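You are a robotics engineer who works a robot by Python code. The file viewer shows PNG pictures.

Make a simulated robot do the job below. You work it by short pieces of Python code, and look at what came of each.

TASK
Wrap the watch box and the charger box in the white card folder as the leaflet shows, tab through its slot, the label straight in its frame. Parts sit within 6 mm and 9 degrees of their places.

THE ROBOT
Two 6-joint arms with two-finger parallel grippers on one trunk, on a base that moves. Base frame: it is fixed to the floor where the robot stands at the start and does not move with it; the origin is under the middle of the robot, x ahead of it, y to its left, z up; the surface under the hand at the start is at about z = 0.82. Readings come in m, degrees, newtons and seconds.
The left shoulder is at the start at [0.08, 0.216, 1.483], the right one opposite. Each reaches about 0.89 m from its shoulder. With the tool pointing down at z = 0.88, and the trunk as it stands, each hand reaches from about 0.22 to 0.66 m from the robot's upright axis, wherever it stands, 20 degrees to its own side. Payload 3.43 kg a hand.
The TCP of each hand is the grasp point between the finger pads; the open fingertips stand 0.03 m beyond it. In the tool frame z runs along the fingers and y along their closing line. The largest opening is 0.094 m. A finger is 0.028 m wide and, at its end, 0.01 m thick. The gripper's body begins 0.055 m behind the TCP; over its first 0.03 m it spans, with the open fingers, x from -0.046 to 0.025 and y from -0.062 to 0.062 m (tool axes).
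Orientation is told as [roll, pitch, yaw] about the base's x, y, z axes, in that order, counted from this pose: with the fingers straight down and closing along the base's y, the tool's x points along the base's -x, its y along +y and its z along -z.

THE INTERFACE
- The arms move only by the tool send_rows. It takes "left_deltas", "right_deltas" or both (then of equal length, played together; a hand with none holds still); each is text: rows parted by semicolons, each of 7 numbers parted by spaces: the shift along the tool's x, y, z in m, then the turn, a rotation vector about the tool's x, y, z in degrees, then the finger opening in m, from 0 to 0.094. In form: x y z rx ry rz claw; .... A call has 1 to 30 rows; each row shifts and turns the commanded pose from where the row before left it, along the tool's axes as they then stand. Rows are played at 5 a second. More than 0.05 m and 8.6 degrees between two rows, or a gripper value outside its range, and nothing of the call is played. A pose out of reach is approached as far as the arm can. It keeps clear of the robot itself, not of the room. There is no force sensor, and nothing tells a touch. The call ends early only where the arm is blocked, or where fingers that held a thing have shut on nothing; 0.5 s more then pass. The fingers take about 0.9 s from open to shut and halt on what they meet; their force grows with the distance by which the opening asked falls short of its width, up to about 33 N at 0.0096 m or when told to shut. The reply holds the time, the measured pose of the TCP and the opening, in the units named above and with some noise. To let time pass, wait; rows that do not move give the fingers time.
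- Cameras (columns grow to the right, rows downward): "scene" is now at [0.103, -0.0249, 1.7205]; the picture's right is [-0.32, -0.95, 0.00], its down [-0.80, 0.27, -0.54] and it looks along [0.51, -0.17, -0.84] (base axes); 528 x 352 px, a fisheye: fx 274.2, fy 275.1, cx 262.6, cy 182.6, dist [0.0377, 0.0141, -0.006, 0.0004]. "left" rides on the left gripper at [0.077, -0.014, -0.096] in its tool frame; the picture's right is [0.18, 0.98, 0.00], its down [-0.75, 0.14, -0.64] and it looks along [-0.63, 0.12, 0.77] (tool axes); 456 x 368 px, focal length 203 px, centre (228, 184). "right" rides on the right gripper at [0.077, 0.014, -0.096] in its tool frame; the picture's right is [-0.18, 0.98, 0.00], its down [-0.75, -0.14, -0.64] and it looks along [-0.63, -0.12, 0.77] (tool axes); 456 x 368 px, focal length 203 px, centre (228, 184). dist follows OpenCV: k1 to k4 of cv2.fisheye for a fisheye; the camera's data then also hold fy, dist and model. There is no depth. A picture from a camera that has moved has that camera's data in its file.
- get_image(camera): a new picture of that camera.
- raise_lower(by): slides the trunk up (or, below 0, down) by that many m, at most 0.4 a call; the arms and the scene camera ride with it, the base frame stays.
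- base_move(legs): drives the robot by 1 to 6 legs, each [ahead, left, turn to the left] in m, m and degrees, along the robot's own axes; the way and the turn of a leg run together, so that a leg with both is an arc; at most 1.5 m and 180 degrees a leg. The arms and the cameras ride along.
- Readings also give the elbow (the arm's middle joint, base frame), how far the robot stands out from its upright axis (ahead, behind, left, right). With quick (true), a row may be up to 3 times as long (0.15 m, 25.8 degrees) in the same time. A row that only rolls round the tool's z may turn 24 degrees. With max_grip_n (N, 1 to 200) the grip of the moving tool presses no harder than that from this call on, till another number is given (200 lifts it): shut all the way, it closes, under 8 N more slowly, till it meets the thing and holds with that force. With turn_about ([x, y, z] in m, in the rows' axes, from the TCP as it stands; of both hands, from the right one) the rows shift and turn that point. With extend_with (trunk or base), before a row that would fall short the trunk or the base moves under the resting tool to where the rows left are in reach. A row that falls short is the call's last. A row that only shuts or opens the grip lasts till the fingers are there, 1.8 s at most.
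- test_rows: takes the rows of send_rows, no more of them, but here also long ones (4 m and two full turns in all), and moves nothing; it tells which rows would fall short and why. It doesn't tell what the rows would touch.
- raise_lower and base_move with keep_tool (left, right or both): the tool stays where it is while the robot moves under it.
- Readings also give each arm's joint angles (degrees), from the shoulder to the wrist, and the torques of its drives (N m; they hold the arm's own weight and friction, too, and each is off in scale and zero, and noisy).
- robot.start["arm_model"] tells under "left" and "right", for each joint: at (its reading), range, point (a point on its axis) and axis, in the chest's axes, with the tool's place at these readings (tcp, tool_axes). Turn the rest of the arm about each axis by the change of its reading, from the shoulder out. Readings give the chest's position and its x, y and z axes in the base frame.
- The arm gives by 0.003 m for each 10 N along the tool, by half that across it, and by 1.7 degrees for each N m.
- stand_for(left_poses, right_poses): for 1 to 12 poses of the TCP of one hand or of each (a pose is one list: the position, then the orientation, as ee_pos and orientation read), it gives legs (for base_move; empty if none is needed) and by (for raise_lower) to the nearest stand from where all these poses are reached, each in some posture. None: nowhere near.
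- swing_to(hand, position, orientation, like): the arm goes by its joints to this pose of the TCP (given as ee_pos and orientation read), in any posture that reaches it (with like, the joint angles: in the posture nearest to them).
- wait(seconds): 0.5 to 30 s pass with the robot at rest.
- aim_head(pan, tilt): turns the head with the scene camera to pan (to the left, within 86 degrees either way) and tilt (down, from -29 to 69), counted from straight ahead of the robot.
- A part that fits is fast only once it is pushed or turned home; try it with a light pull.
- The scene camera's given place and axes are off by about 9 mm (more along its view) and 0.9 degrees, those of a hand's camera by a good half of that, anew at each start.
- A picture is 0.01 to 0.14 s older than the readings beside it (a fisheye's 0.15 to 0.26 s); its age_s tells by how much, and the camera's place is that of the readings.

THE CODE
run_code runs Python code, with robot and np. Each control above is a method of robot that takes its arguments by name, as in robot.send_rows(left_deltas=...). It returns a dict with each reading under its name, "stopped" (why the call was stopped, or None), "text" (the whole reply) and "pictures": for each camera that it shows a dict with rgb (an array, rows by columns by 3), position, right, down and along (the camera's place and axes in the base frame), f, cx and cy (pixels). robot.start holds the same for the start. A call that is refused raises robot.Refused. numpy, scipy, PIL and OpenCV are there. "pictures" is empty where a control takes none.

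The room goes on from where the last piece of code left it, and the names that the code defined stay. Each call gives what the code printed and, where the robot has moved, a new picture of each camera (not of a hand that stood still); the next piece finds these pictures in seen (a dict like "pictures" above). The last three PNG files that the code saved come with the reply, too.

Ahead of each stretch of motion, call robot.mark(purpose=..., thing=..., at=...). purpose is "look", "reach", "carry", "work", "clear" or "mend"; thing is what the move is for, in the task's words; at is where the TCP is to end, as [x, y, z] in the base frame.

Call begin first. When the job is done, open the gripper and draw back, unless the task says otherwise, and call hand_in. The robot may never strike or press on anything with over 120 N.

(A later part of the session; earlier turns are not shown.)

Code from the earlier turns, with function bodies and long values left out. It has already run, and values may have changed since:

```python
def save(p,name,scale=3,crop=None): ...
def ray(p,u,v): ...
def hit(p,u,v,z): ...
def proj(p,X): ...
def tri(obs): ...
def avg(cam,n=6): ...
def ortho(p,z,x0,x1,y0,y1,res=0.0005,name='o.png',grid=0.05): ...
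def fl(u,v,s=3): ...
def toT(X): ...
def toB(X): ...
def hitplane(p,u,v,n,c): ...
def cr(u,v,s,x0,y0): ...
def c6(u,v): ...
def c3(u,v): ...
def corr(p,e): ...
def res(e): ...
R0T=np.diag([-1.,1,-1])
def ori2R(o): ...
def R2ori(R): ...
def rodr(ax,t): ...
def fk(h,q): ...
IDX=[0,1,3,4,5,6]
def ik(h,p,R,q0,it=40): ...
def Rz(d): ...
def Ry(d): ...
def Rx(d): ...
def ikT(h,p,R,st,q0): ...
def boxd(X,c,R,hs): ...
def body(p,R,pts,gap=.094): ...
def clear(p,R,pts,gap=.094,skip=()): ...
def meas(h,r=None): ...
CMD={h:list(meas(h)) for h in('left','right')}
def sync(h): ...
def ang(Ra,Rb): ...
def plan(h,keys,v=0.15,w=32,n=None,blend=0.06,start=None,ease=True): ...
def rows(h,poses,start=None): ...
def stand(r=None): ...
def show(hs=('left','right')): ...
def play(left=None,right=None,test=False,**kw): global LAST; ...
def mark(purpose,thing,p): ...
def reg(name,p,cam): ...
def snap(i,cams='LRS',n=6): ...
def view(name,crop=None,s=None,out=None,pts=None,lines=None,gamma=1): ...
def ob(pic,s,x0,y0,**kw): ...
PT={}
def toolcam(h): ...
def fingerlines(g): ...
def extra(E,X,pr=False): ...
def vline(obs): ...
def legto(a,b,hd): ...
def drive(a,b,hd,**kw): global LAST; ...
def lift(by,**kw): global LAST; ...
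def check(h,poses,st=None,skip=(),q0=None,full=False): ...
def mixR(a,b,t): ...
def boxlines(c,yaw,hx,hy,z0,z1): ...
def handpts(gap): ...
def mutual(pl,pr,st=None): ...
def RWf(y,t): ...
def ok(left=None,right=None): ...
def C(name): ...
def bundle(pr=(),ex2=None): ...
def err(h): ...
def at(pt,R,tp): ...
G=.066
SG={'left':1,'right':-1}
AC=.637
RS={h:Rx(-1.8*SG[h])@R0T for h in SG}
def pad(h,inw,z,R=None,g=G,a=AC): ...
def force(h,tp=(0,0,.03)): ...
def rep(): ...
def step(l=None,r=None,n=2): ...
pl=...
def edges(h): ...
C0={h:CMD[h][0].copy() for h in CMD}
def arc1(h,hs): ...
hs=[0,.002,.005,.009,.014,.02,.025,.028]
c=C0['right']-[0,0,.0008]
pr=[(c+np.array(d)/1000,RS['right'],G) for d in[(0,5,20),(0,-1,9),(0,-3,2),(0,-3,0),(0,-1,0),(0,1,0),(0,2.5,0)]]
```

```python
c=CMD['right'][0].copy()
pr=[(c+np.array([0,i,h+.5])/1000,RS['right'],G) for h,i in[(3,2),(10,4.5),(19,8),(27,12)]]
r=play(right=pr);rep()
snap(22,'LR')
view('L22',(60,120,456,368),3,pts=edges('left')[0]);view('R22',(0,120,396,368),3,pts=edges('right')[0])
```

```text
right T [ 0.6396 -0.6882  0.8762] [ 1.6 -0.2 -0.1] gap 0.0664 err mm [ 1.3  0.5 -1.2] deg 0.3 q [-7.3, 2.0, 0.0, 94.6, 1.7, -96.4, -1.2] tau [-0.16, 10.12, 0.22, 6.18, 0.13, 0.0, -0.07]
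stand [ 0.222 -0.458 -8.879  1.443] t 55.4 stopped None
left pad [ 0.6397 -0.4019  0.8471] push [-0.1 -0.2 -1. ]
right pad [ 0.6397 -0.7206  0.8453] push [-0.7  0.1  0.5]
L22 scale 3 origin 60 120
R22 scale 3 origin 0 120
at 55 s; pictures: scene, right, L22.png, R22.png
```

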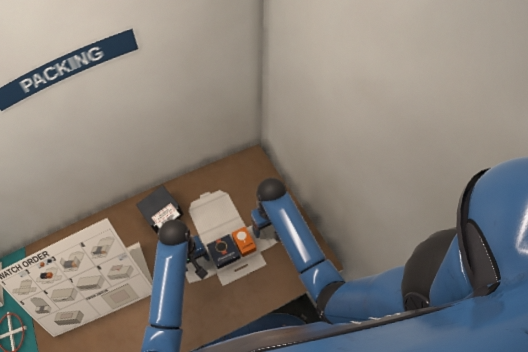

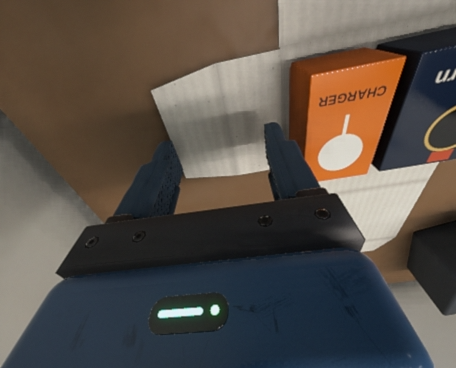

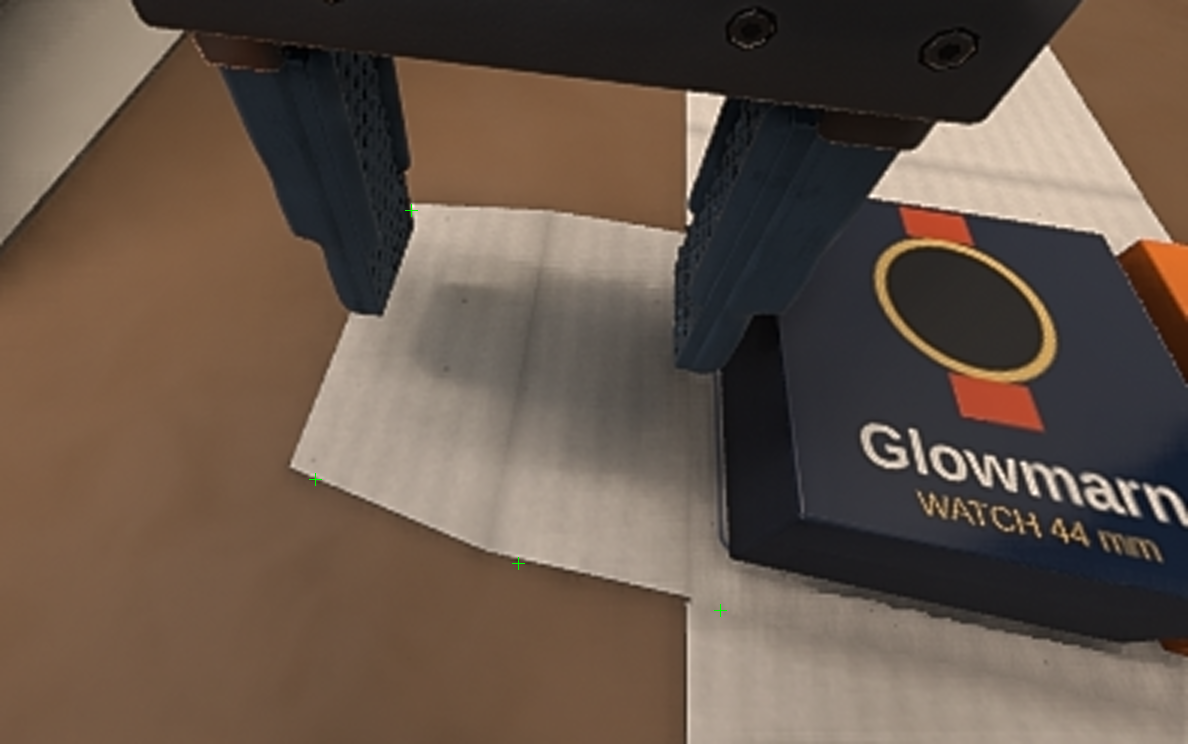

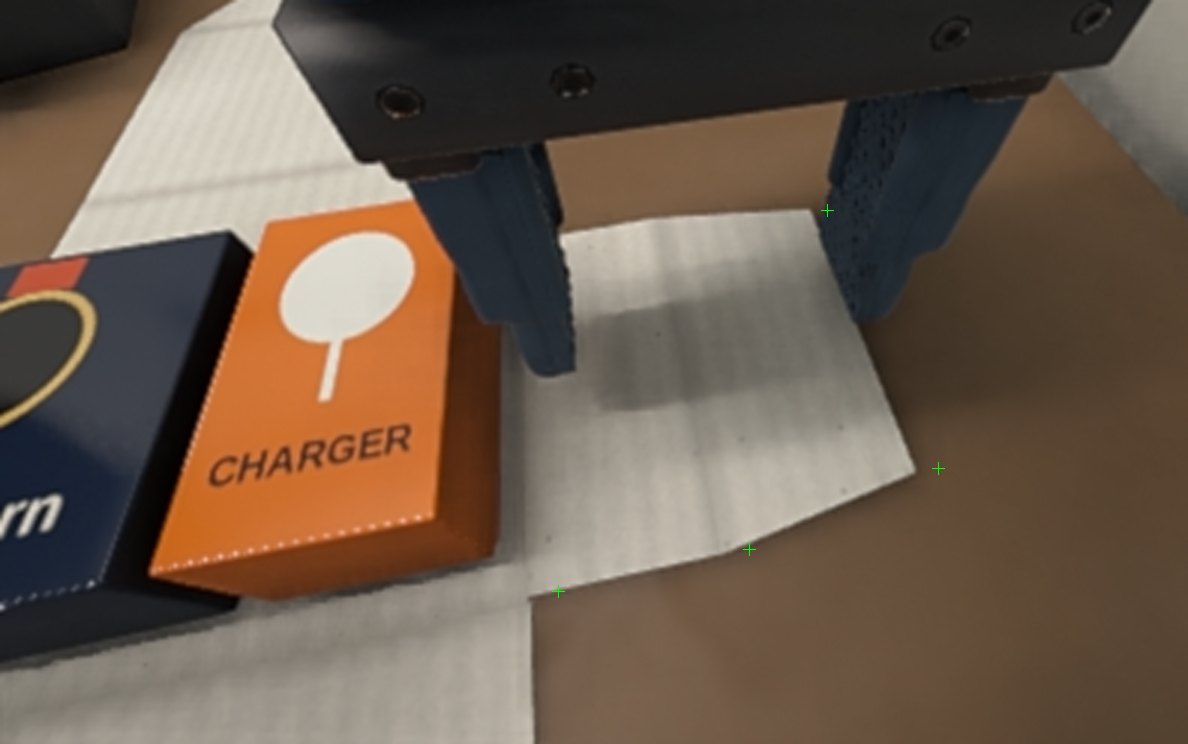

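```python
e1=hit(C('R22'),*cr(915,471,3,0,120),.8195);e2=hit(C('R22'),*cr(812,209,3,0,120),.8195);print(e1,e2,hit(C('R22'),*cr(530,598,3,0,120),.8195))
print(hit(C('L22'),*cr(289,464,3,60,120),.8195),hit(C('L22'),*cr(689,598,3,60,120),.8195))
def rockpose(h,yaw,roll,pitch,bedge,zlow,a=AC,g=G,hc=None):
    s=SG[h];R=Rz(-s*yaw)@Rx(-s*roll)@Ry(-pitch)@R0T
    A=R@[-.014,s*g/2,.03];B=R@[.014,s*g/2,.03]
    low=min((R@[x,s*(g/2+t),.03])[2] for x in(-.014,.014) for t in(0,.007))
    zc=A[2] if hc is None else low+hc
    B2=B-R[:,2]*(zc-B[2])/-R[2,2]
    lead=min(s*A[1],s*B2[1])*s
    return (np.array([a-.014-B[0],bedge-lead,zlow-low]),R,g)
be=(e1[1]+e2[1])/2-.0005;zl=.8190
pr=[rockpose('right',*x) for x in[(1,1.8,0,be+.004,zl+.02),(2.5,1.8,0,be-.002,zl+.009),(3.5,1.8,0,be-.003,zl+.002),(3.5,1.8,0,be-.003,zl),(3.5,1.8,0,be,zl),(3.5,1.8,0,be+.002,zl),
   (3.5,3,6,be+.003,zl),(3.5,5,12,be+.0038,zl),(1,6,16,be+.0045,zl),(-3,7,17,be+.0052,zl)]]
mark('mend','right side flap',pr[-1][0])
check('right',pr)
r=play(right=pr);rep()
snap(23,'LR')
view('L23',(60,120,456,368),3);view('R23',(130,130,370,340),5,gamma=.6)
```

```text
[ 0.5955 -0.7301  0.8195] [ 0.6794 -0.7311  0.8195] [ 0.5868 -0.6349  0.8195]
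[ 0.5968 -0.3834  0.8195] [ 0.5875 -0.4788  0.8195]
right end q [ -2.  -8.   0. 100.   8. -75.  -3.] margin 19.4 ikerr 0.0001 dq 6 {'table': 0.002}
right T [ 0.6295 -0.697   0.8581] [  6.6 -17.2  -4.7] gap 0.0667 err mm [ 0.4 -0.5  1.7] deg 0.8 q [-2.7, -8.5, 0.0, 100.3, 7.3, -74.9, -3.3] tau [-2.43, 4.25, -0.24, 5.3, 1.07, -0.13, 0.08]
stand [ 0.222 -0.458 -8.879  1.443] t 57.8 stopped None
left pad [ 0.6394 -0.4021  0.8474] push [-0.2 -0.   1. ]
right pad [ 0.637  -0.7274  0.826 ] push [-0.2  4.9 -4. ]
L23 scale 3 origin 60 120
R23 scale 5 origin 130 130
at 58 s; pictures: scene, right, L23.png, R23.png
```

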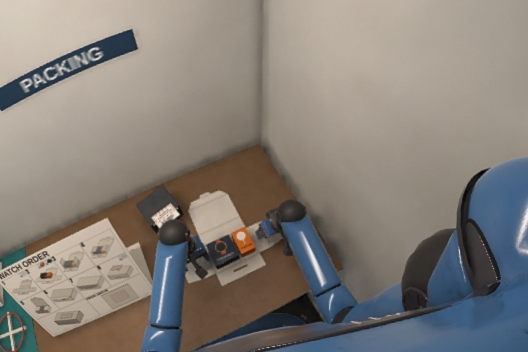

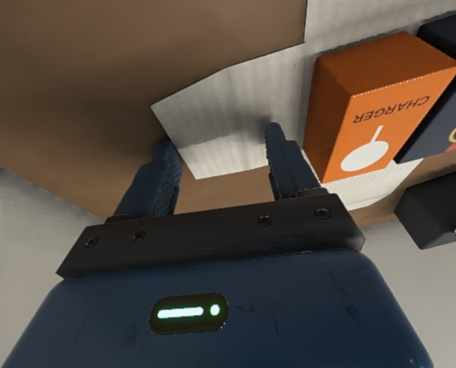

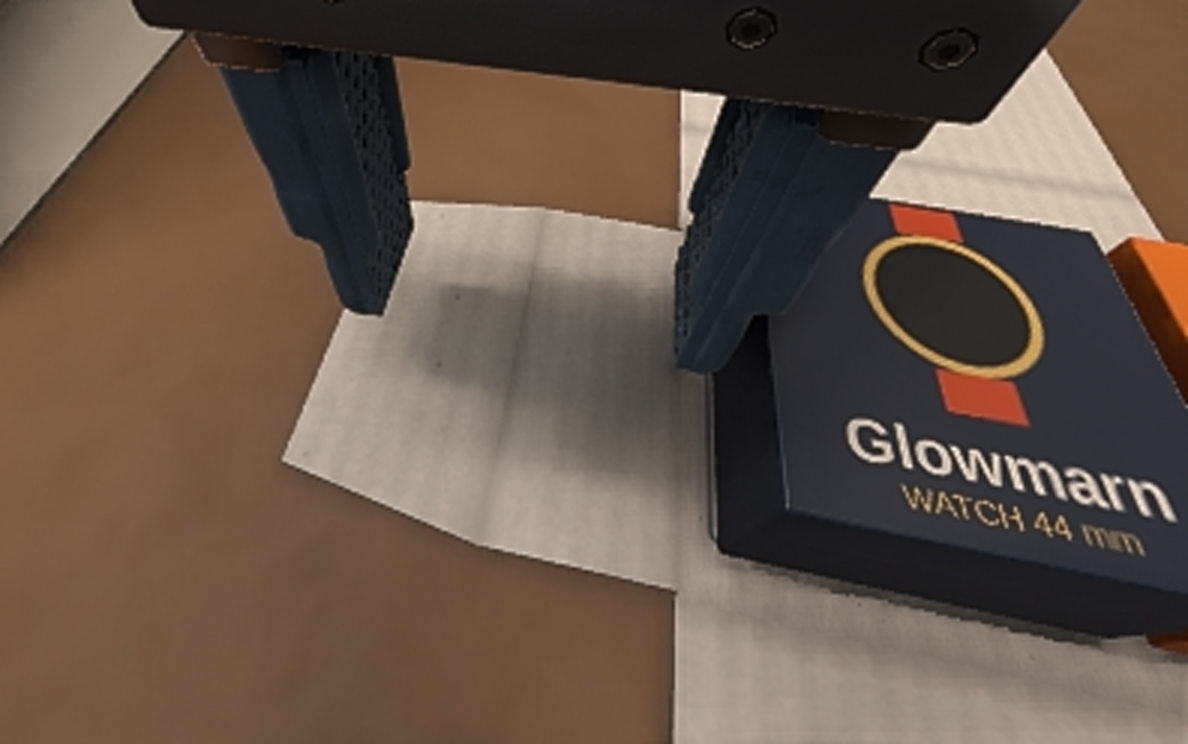

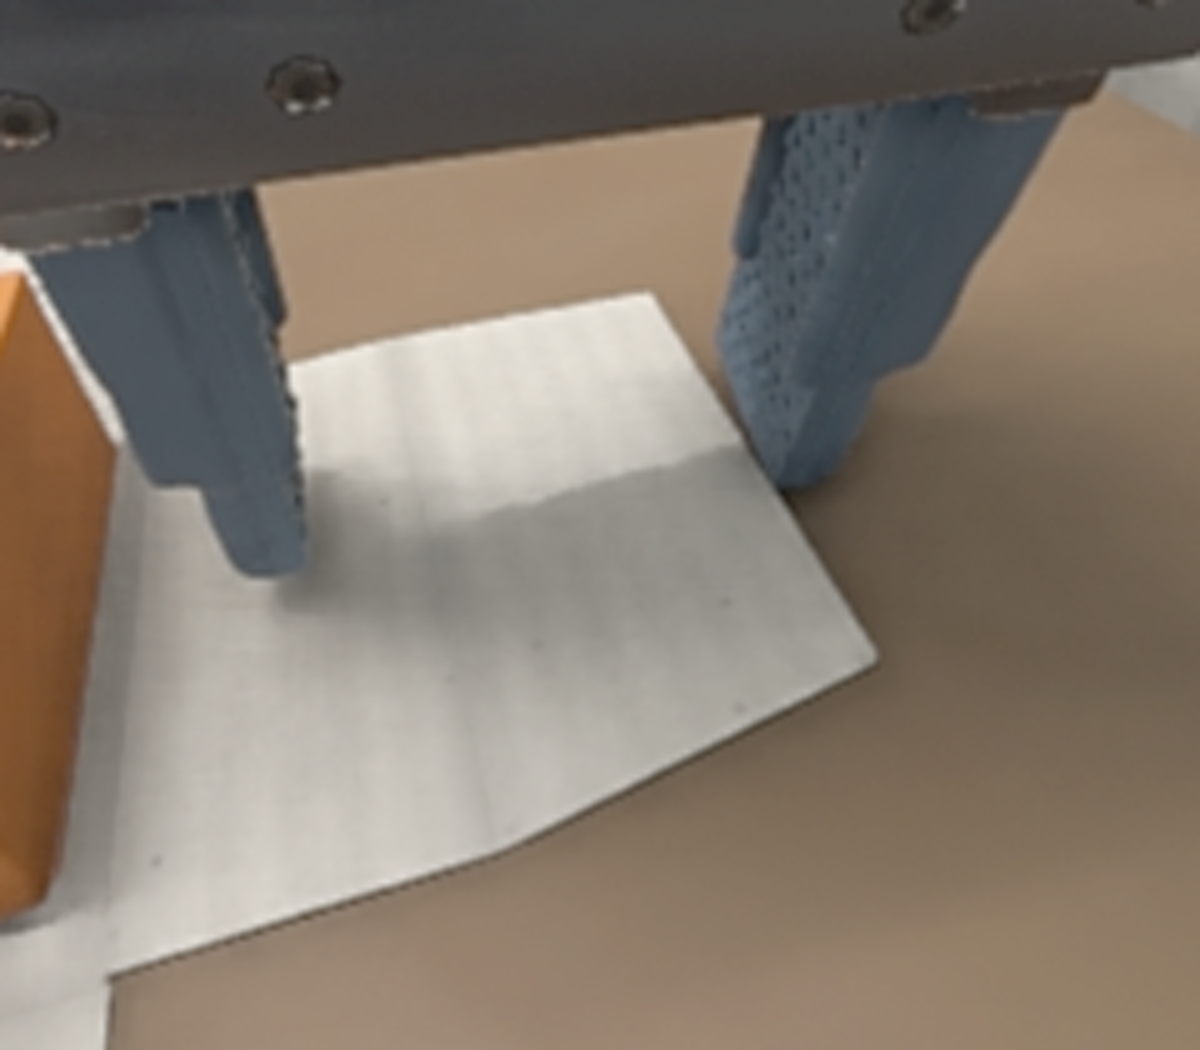

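```python
c=CMD['right'][0].copy();R_=CMD['right'][1]
pr=[(c+np.array([0,i,h])/1000,R_,G) for h,i in[(2,0),(4,.4),(6,.8)]]
r=play(right=pr);rep()
reg('R24a',r['pictures']['right'],'right') if 'right' in r['pictures'] else None
snap(24,'LR')
view('L24',(60,120,456,368),3);view('R24',(130,130,370,340),5,gamma=.6)
```

```text
right T [ 0.6286 -0.6948  0.8629] [  7.3 -16.9  -5. ] gap 0.066 err mm [-0.5  0.9  0.5] deg 0.1 q [-2.7, -8.7, 0.0, 101.3, 7.9, -76.1, -3.0] tau [0.04, 7.6, 0.14, 6.74, 0.2, 0.34, -0.08]
stand [ 0.222 -0.457 -8.867  1.443] t 58.6 stopped None
left pad [ 0.6395 -0.4017  0.8474] push [ 0.1 -0.2  0.2]
right pad [ 0.6359 -0.7245  0.8304] push [ 0.4  0.3 -0.3]
L24 scale 3 origin 60 120
R24 scale 5 origin 130 130
at 59 s; pictures: scene, right, L24.png, R24.png
```

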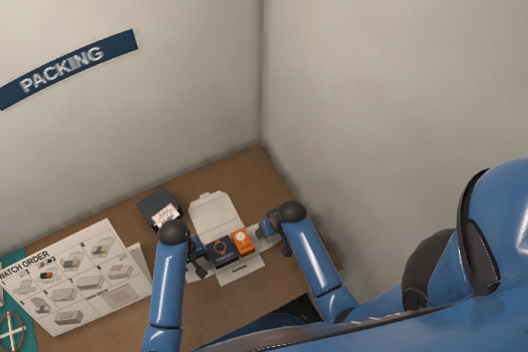

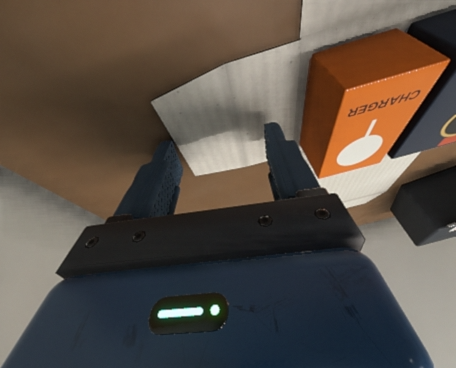

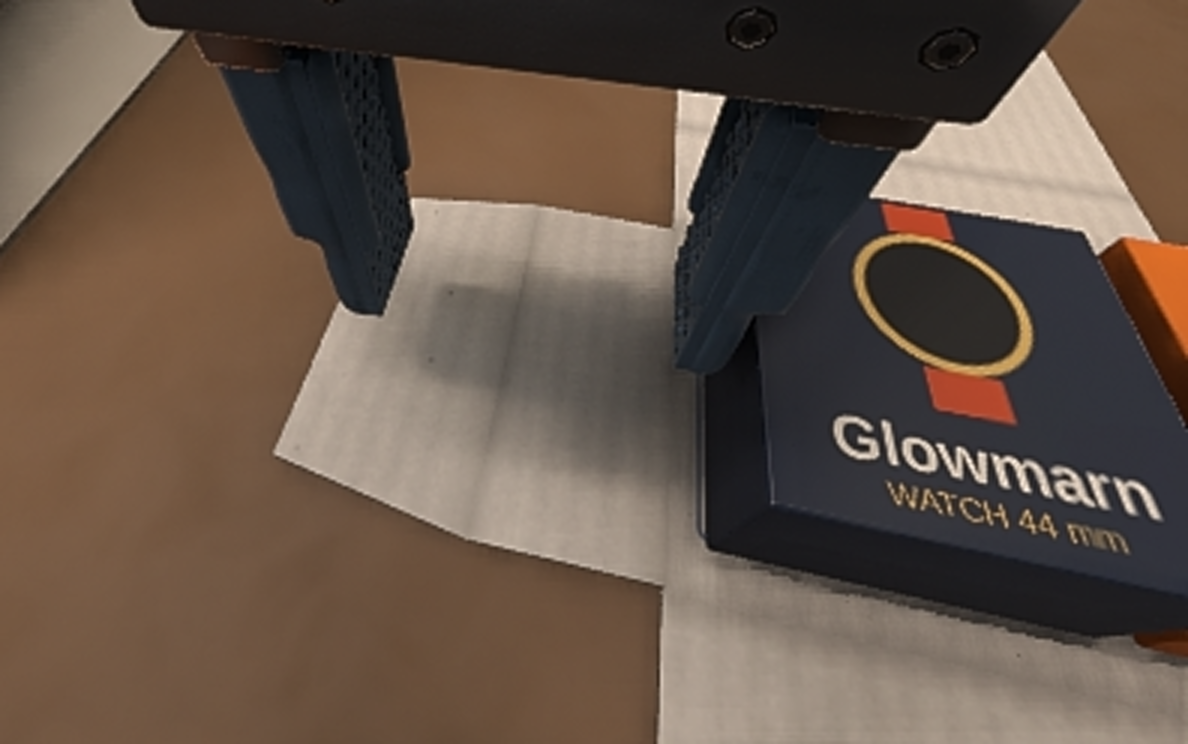

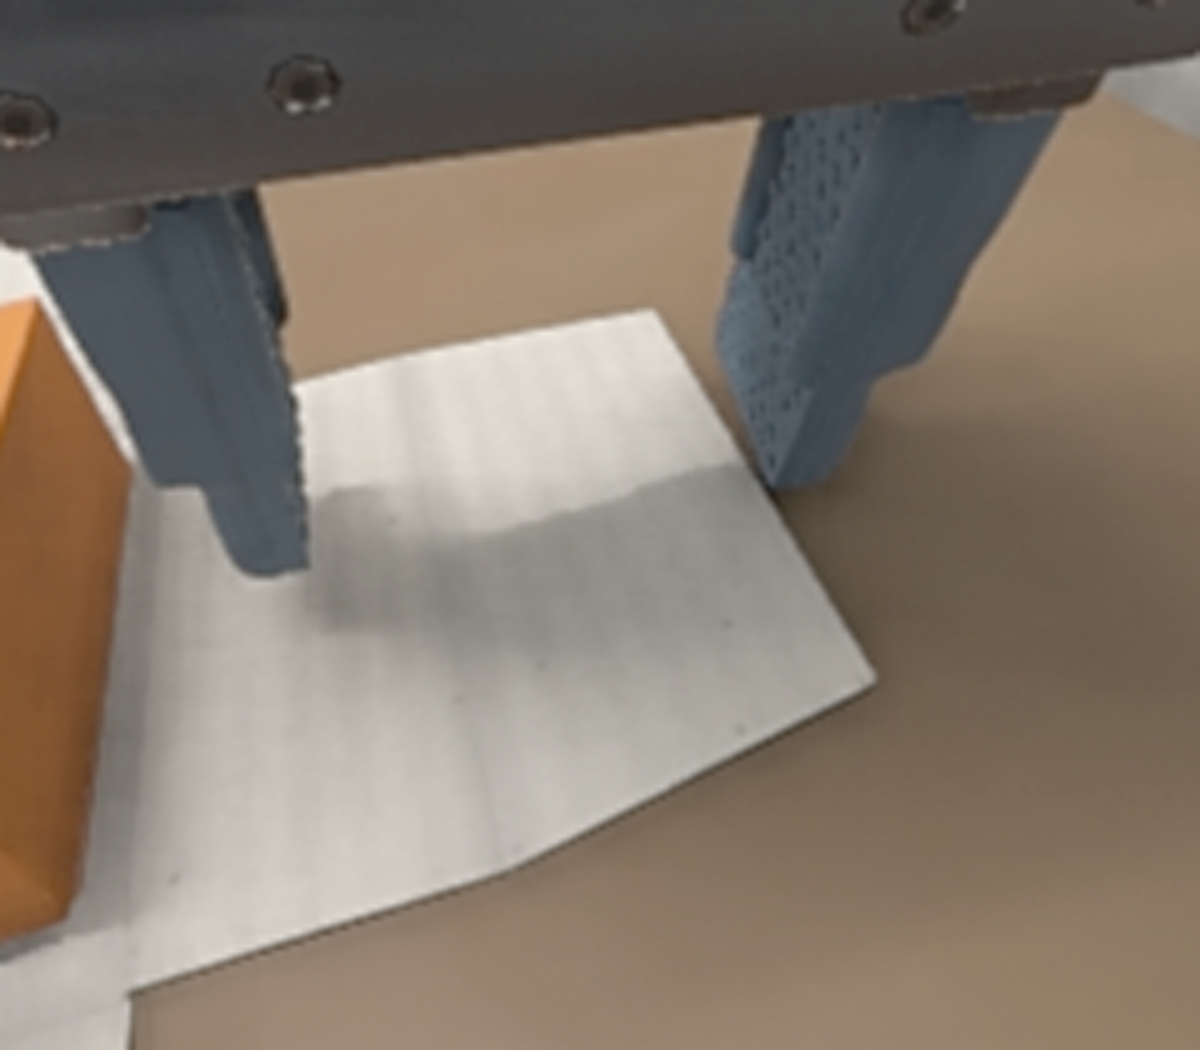

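```python
FM={'bFL':(-.0503,.0785),'bFR':(-.0503,-.0785),'bBL':(.0503,.0785),'bBR':(.0503,-.0785),'ltF':(-.0415,.1727),'ltB':(.0415,.1727),'rtF':(-.0415,-.1727),'rtB':(.0415,-.1727),'fL':(-.0967,.0785),'fR':(-.0967,-.0785),'lidL':(.2035,.0785),'lidR':(.2035,-.0785),'lwF':(-.0503,.1225),'rwF':(-.0503,-.1225)}
ZC=.8198;ZT=.8188
def fitfolder(obs):
    A=np.array([FM[k] for k,X in obs]);B=np.array([X[:2] for k,X in obs]);a=A-A.mean(0);b=B-B.mean(0)
    t=np.degrees(np.arctan2((a[:,0]*b[:,1]-a[:,1]*b[:,0]).sum(),(a*b).sum()));c=B.mean(0)-Rz(t)[:2,:2]@A.mean(0)
    print('folder',c,round(t,2),'res mm',(np.linalg.norm(A@Rz(t)[:2,:2].T+c-B,axis=1)*1000).round(1));return c,t
def H(n,s,x0,y0,z=None,**kw): return [(k,hit(C(n),*cr(*uv,s,x0,y0),z or ZC)) for k,uv in kw.items()]
FC,FY=fitfolder(H('L24',3,60,120,ltF=(274,455),bFL=(663,587))+H('R24',5,130,130,rtF=(878,679),rtB=(655,309),bFR=(130,993)))
def F(x,y,z=0): return np.r_[FC,ZC]+Rz(FY)@[x,y,z]
tl=np.r_[F(0,.128)[:2],.8183+.03];tr=np.r_[F(0,-.128)[:2],.8188+.03]
pl=plan('left',[(tl+[0,0,.008],R0T,.04),(tl,)],n=7);pr=plan('right',[(tr+[0,0,.008],R0T,.04),(tr,)],n=7,v=.03)
mark('work','folder, slid to the table edge',tl+[-.212,.04,0])
r=play(left=pl,right=pr);rep()
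```

```text
folder [ 0.6383 -0.5518] -0.39 res mm [0.2 0.3 0.5 1.2 1.5]
left T [ 0.6398 -0.4228  0.8514] [-0.1 -0.3 -0.2] gap 0.0398 err mm [0.6 0.9 3.1] deg 0.4 q [-19.7, -1.4, 0.0, 93.9, 0.0, -92.2, 28.5] tau [0.15, 5.45, 0.53, 3.44, 0.43, -0.2, -0.04]
right T [ 0.6375 -0.6792  0.8516] [-0.   0.1  0.1] gap 0.0393 err mm [0.  0.5 2.8] deg 0.1 q [-9.6, 2.3, 0.0, 89.8, 0.0, -92.0, 0.7] tau [-0.27, 7.25, -0.04, 4.57, 0.25, 0.37, -0.1]
stand [ 0.221 -0.459 -8.879  1.443] t 60.6 stopped None
left pad [ 0.64   -0.403   0.8214] push [-1.5 -0.7 -8.1]
right pad [ 0.6375 -0.6989  0.8216] push [ 0.8  0.6 -6.9]
at 61 s; pictures: scene, right, left
```

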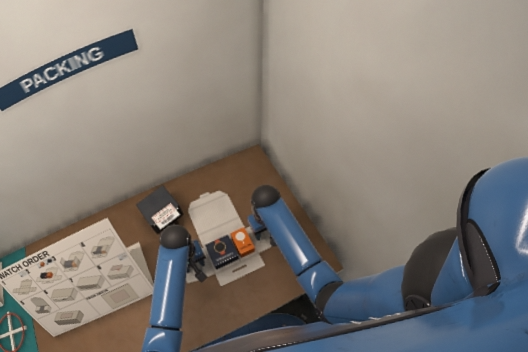

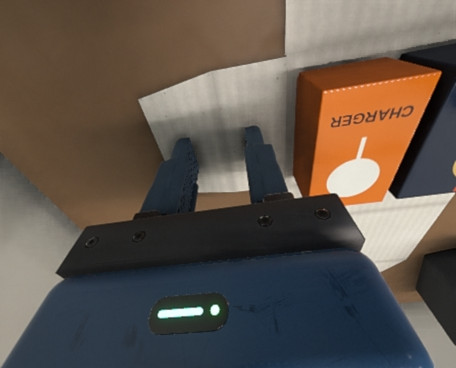

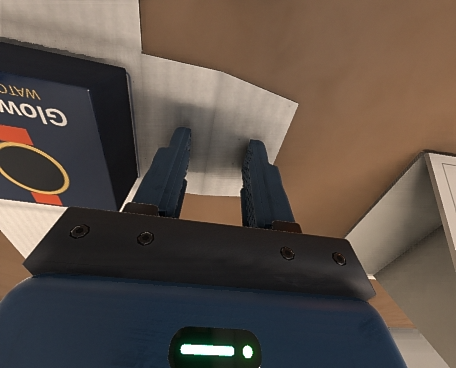

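```python
snap(25,'LR')
E0={h:err(h) for h in CMD};CM0={h:list(CMD[h]) for h in CMD};s0=stand()
v=Rz(-s0[2])@[-.195,.035,0]
LAST=robot.base_move(legs=[[float(v[0]),float(v[1]),0]])
s1=stand()
for h in CMD:
    CMD[h][0]=np.array([s1[0],s1[1],0])+Rz(s1[2]-s0[2])@(CM0[h][0]-[s0[0],s0[1],0]);CMD[h][1]=Rz(s1[2]-s0[2])@CM0[h][1]
show();rep()
snap(26)
view('L26',(60,120,456,368),3);view('R26',(0,120,396,368),3);view('S26',(150,150,330,320),6)
```

```text
left T [ 0.6021 -0.4185  0.8568] [-0.4 -1.1 -0.1] gap 0.0391 err mm [ 5.3 -3.2  8.5] deg 1.2 q [-19.7, -1.1, 0.0, 94.3, -0.1, -92.2, 28.4] tau [0.54, 8.87, 0.53, 6.78, 0.05, 0.2, 0.02]
right T [ 0.6028 -0.6714  0.8574] [-0.1 -0.6  0.1] gap 0.0393 err mm [ 7.7 -0.1  8.6] deg 0.6 q [-9.6, 2.9, 0.0, 90.0, -0.1, -92.2, 0.6] tau [-0.48, 9.83, -0.26, 6.74, 0.01, 0.2, -0.08]
stand [ 0.179 -0.451 -8.844  1.442] t 62.7 stopped stopped in leg 1: the robot was blocked; the commanded pose is now the measured one
left pad [ 0.6027 -0.3992  0.8267] push [ 0.6 -0.1  0.6]
right pad [ 0.6032 -0.6911  0.8274] push [ 0.  -0.3  0.8]
L26 scale 3 origin 60 120
R26 scale 3 origin 0 120
S26 scale 6 origin 150 150
at 63 s; pictures: scene, right, left, L26.png, R26.png, S26.png
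```

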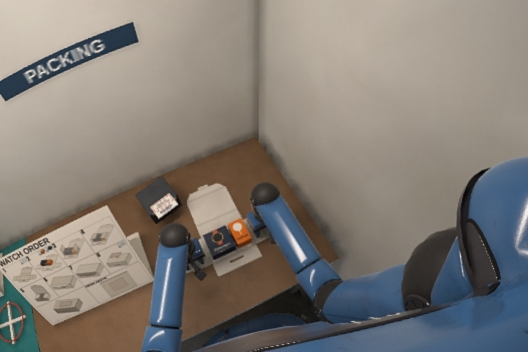

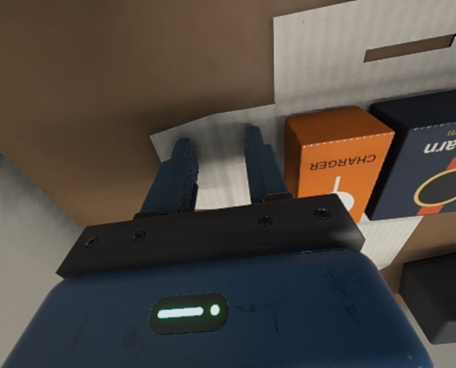

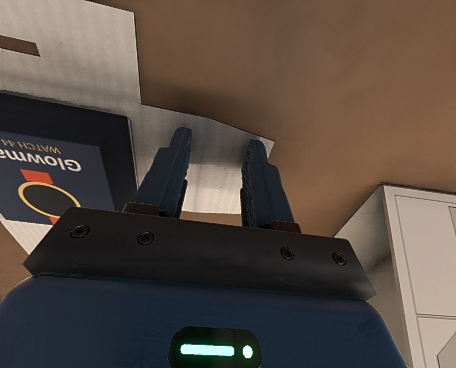

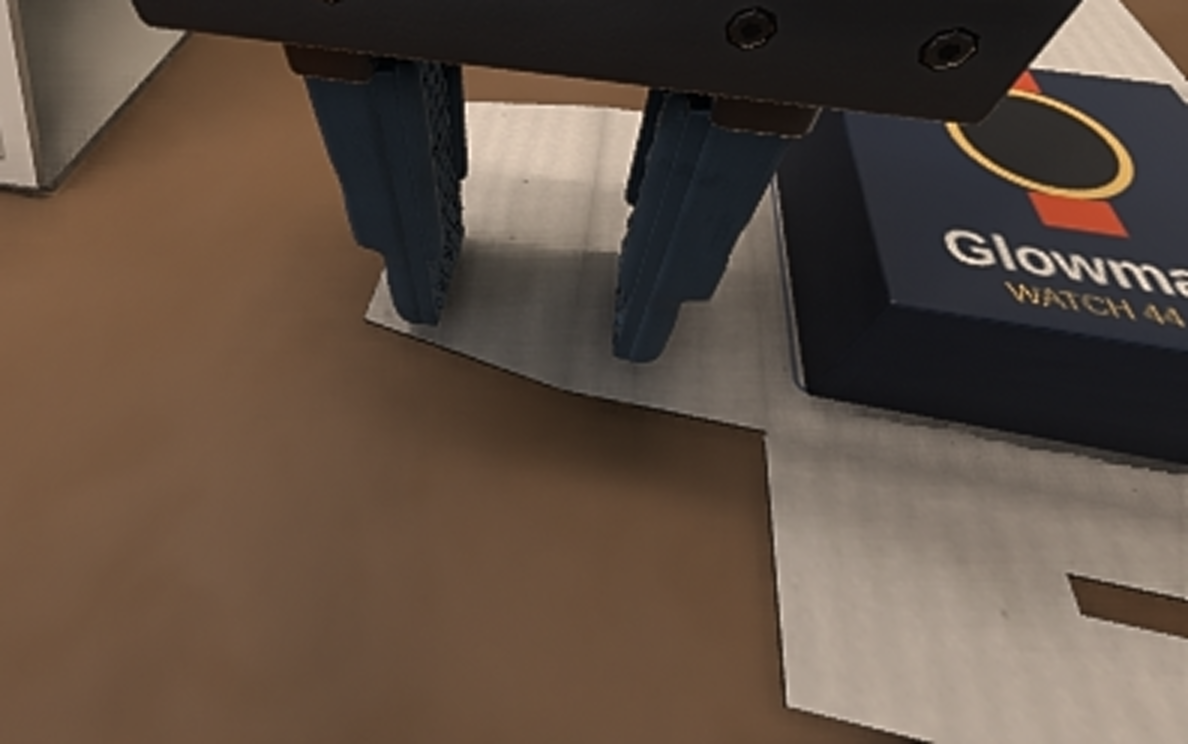

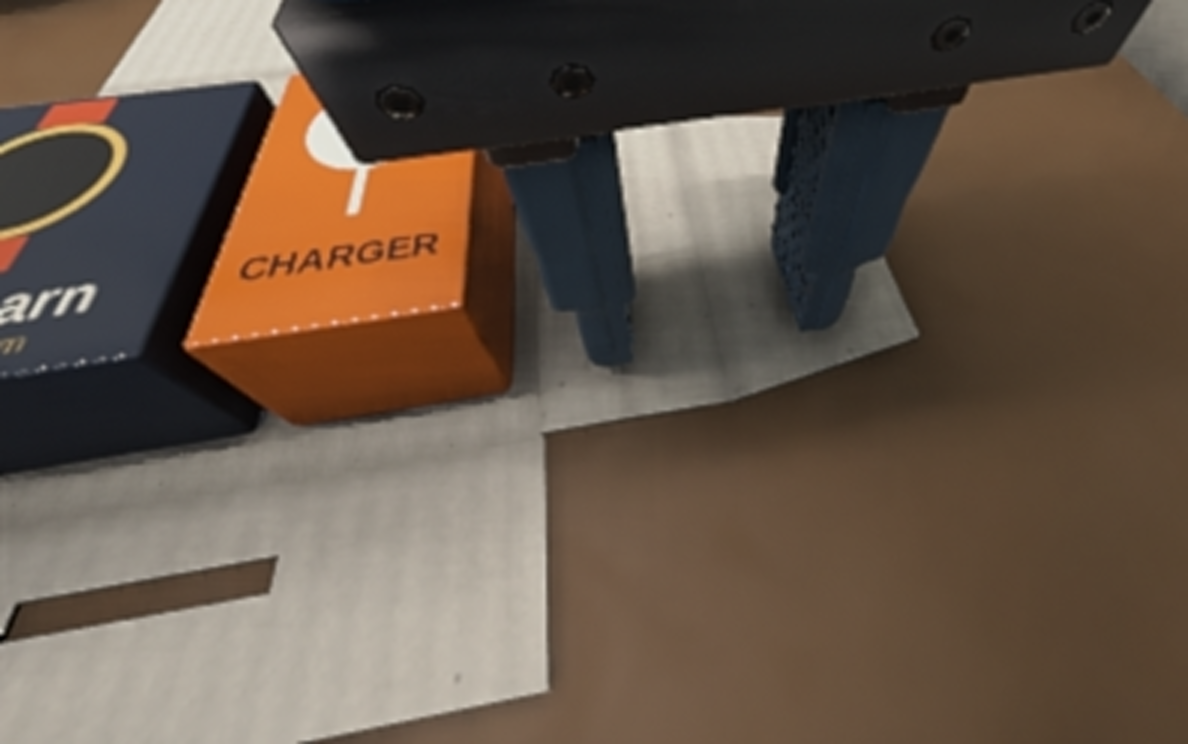

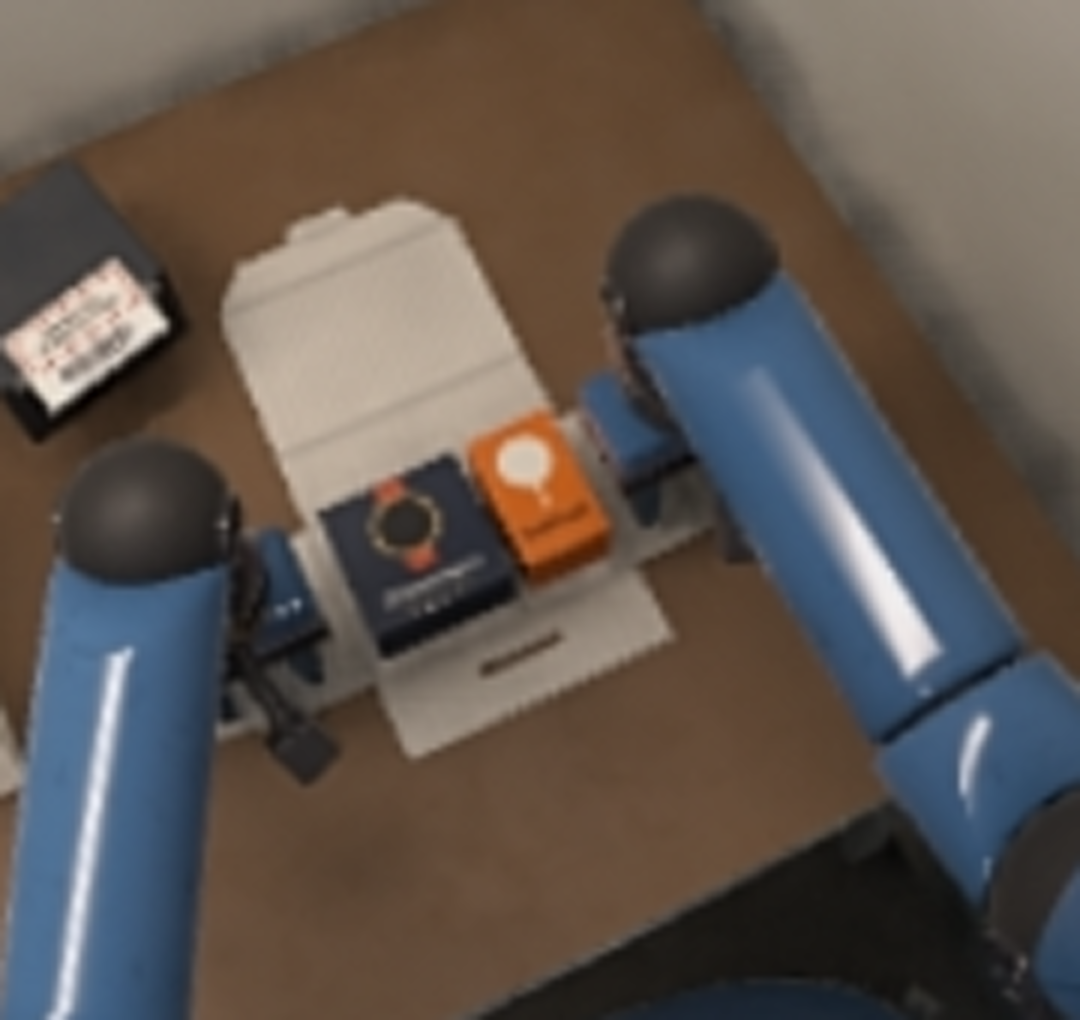

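```python
for h in CMD: sync(h)
FC,FY=fitfolder(H('L26',3,60,120,ltF=(364,319),bFL=(764,432),fL=(787,706))+H('R26',3,0,120,rtF=(920,336),bFR=(544,433),fR=(550,690)))
RD=Ry(-2.5)@R0T;GD=.013
def hook(h,x,z): 
    P=F(x,SG[h]*.105);P[2]=z;return at(P,RD,[.014,0,.03])
zl=.8192
D={h:plan(h,[(hook(h,0,.835),RD,GD),(hook(h,.057,.83),),(hook(h,.058,zl),)],v=.08,blend=.1) for h in CMD}
for h in D: check(h,D[h])
mutual(D['left'],D['right'])
mark('mend','folder, back edges of the side flaps',D['left'][-1][0])
if ok(D['left'],D['right']): r=play(**D);rep()
snap(27,'LR');view('L27',(60,120,456,368),2);view('R27',(0,120,396,368),2)
```

```text
folder [ 0.6305 -0.5511] -0.82 res mm [0.3 0.3 0.2 0.5 0.1 0.3]
left end q [-17.  16.   0.  72.  -1. -86.  26.] margin 22.6 ikerr 0.0001 dq 4 {'table': 0.002, 'label': 0.047}
right end q [-11.  19.   0.  68.  -0. -84.   2.] margin 22.7 ikerr 0.0001 dq 4 {'table': 0.002}
between arms 0.096 at 6 of 9
every row is in reach
left T [ 0.7051 -0.4472  0.8504] [-0.  -2.2 -0.1] gap 0.0132 err mm [ 2.4 -0.2  0.6] deg 0.3 q [-17.1, 15.6, 0.0, 72.2, -1.0, -85.8, 25.9] tau [1.42, 13.69, 0.71, 5.22, 0.1, 0.27, -0.17]
right T [ 0.7024 -0.6592  0.8507] [-0.1 -2.7  0.1] gap 0.0132 err mm [ 2.7 -2.2  0.9] deg 0.2 q [-11.1, 18.7, 0.0, 67.7, -0.1, -83.8, 2.3] tau [-0.49, 13.37, -0.09, 4.88, 0.04, -0.11, -0.1]
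stand [ 0.181 -0.45  -8.844  1.442] t 64.8 stopped None
left pad [ 0.7063 -0.4406  0.8204] push [ 1.2 -0.3  0.8]
right pad [ 0.7038 -0.6658  0.8207] push [-1.  -0.2  1.1]
L27 scale 2 origin 60 120
R27 scale 2 origin 0 120
at 65 s; pictures: scene, right, left, L27.png, R27.png
```

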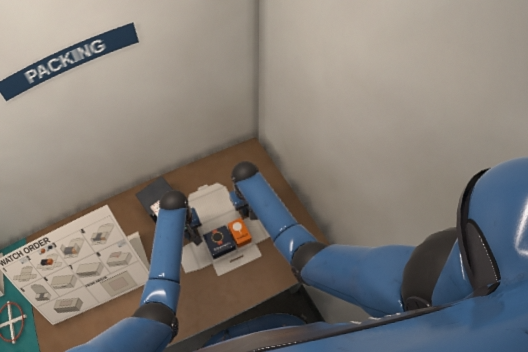

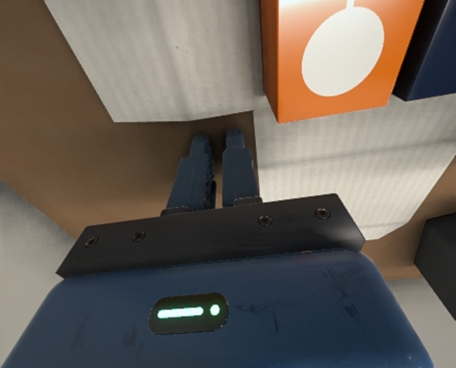

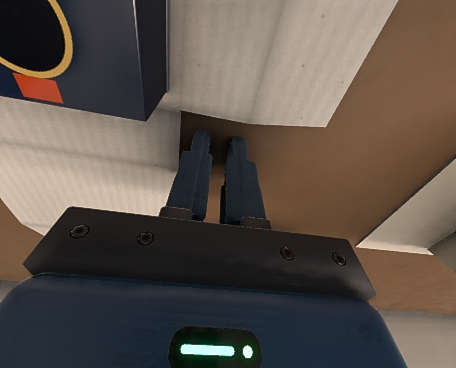

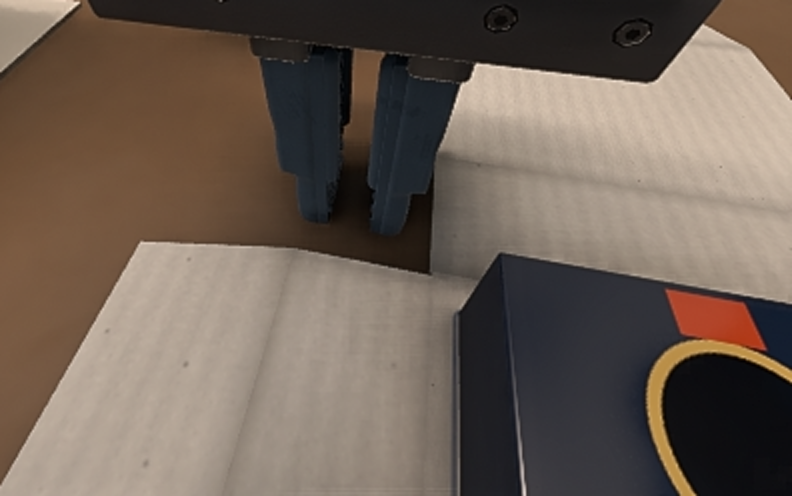

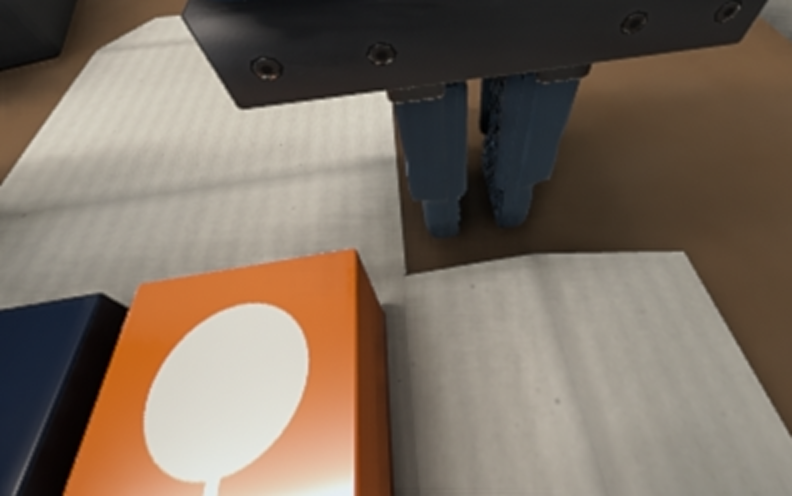

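```python
def grav(h,q):
    p,R,pts,axs=fk(h,q);t=np.zeros(7);M=np.cross(R[:,2]*1.12,[0,0,1])
    for i in IDX: t[i]=axs[i]@M
    f=6.55*np.sin(np.radians(q[1]+q[3]));t[3]+=f
    A,B=(21,2.4) if h=='left' else(17.3,2.8)
    t[1]+=f+A*np.sin(np.radians(q[1]))+B*np.cos(np.radians(q[1]))
    return t+(np.array([.6,0,0,0,.14,.06,-.06]) if h=='left' else np.array([-.3,0,0,-.1,.05,.14,-.09]))
def force(h,tp=(0,0,.03)):
    q=LAST[h+'_joint angles'];p,R,pts,axs=fk(h,q);c=p+R@np.array(tp)
    J=np.array([np.cross(axs[i],c-pts[i]) for i in IDX]);w=1/np.array([.5,.7,.3,.12,.12,.04])
    Fv=np.linalg.lstsq(J*w[:,None],(np.array(LAST[h+'_joint torques'])-grav(h,q))[IDX]*w,rcond=None)[0]
    return (Rz(stand()[2])@Fv).round(1)
rep()
mark('work','folder, slid to the table edge',CMD['left'][0]+[-.215,.03,0])
step((-52,6,-.4),(-49,8,-.3),n=6)
snap(28,'LR');view('L28',(60,120,456,368),2);view('R28',(0,120,396,368),2)
```

```text
left pad [ 0.7063 -0.4406  0.8204] push [ 1.1 -0.  -4.6]
right pad [ 0.7038 -0.6658  0.8207] push [-1.   0.  -3.3]
left T [ 0.654  -0.4404  0.851 ] [ 0.  -2.6 -0.3] gap 0.0132 err mm [3.3 0.6 1.6] deg 0.3 q [-19.6, 7.1, 0.0, 83.8, -1.2, -88.7, 28.3] tau [-0.51, 7.99, 0.69, 5.12, 0.4, -0.76, -0.05]
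right T [ 0.6548 -0.6497  0.8509] [-0.  -2.9 -0.1] gap 0.0132 err mm [ 4.1 -0.8  1.4] deg 0.4 q [-12.5, 10.2, 0.0, 79.8, -0.2, -87.0, 3.7] tau [-1.23, 6.95, 0.12, 3.38, 0.4, -0.92, -0.1]
stand [ 0.181 -0.452 -8.849  1.443] t 66.4 stopped None
left pad [ 0.6554 -0.4338  0.821 ] push [-3.9  0.5 -1.8]
right pad [ 0.6563 -0.6563  0.8209] push [-4.6  1.3 -5.9]
L28 scale 2 origin 60 120
R28 scale 2 origin 0 120
at 66 s; pictures: scene, right, left, L28.png, R28.png
```

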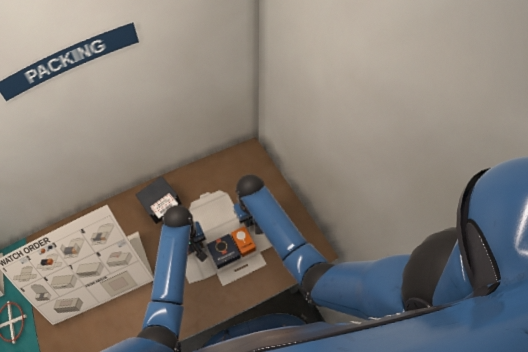

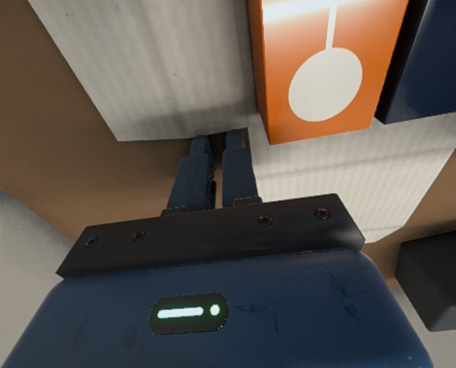

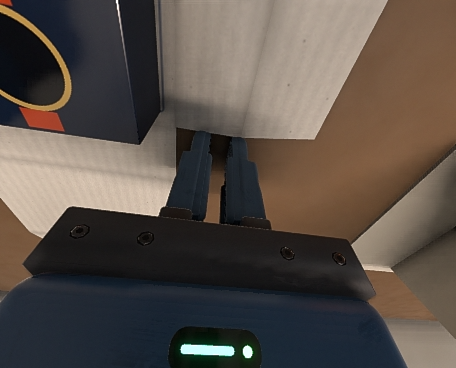

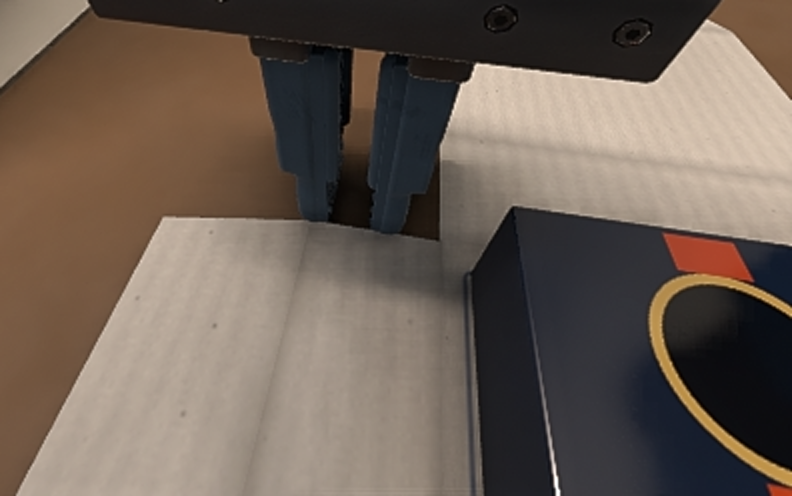

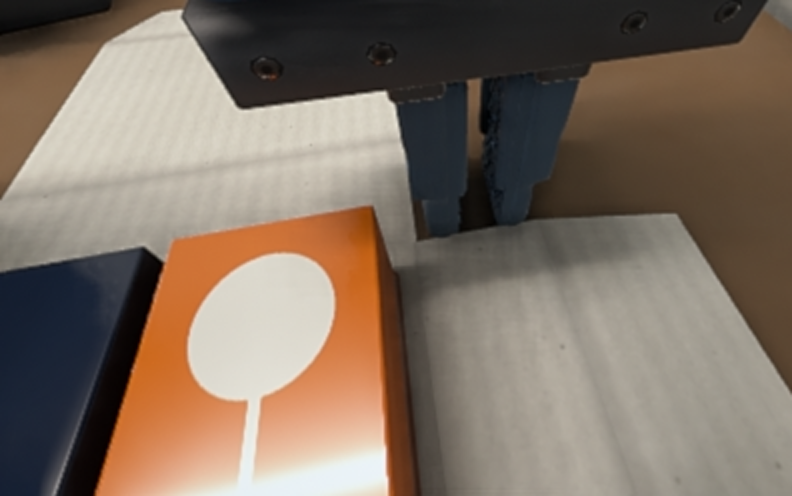

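```python
print('edge',hit(C('L9'),*cr(0,322,3,60,120),ZT),hit(C('L9'),*cr(268,740,3,60,120),ZT),hit(C('S26'),*cr(470,1018,6,150,150),ZT),hit(C('S26'),*cr(880,800,6,150,150),ZT))
D={h:plan(h,[(CMD[h][0]+[-.160,.022,-.0016 if h=='left' else -.0008],)],v=.065) for h in CMD}
for h in D: check(h,D[h])
if ok(D['left'],D['right']): r=play(**D);rep()
snap(29);view('L29',(60,120,456,368),2);view('R29',(0,120,396,368),2);view('S29',(170,200,350,352),6)
```

```text
edge [ 0.4035 -0.1416  0.8188] [ 0.4025 -0.3057  0.8188] [ 0.3967 -0.44    0.8188] [ 0.3977 -0.6796  0.8188]
left end q [-33. -16.   0. 107.  -2. -89.  42.] margin 25.0 ikerr 0.0001 dq 2 {'table': 0.0}
right end q [-20. -15.   0. 106.  -0. -89.  11.] margin 25.3 ikerr 0.0 dq 3 {'table': 0.001}
every row is in reach
left T [ 0.4952 -0.4177  0.8508] [-0.  -2.5 -0.1] gap 0.0133 err mm [4.5 1.3 3. ] deg 0.1 q [-32.4, -15.7, 0.0, 107.3, -1.8, -89.6, 41.1] tau [-1.99, -0.8, 0.6, 2.35, 1.67, -0.64, -0.05]
right T [ 0.4935 -0.6269  0.8505] [ 0.  -2.9 -0. ] gap 0.0135 err mm [2.8 0.  1.8] deg 0.4 q [-19.8, -15.0, 0.0, 106.6, -0.5, -88.8, 10.9] tau [-0.11, -0.95, -0.13, 3.32, 0.42, -0.92, -0.15]
stand [ 0.182 -0.451 -8.832  1.442] t 69.5 stopped None
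left pad [ 0.4965 -0.4111  0.8208] push [ -6.3  -3.2 -10.6]
right pad [ 0.495  -0.6337  0.8205] push [-4.9  0.5 -6.4]
L29 scale 2 origin 60 120
R29 scale 2 origin 0 120
S29 scale 6 origin 170 200
at 70 s; pictures: scene, right, left, L29.png, R29.png, S29.png
```

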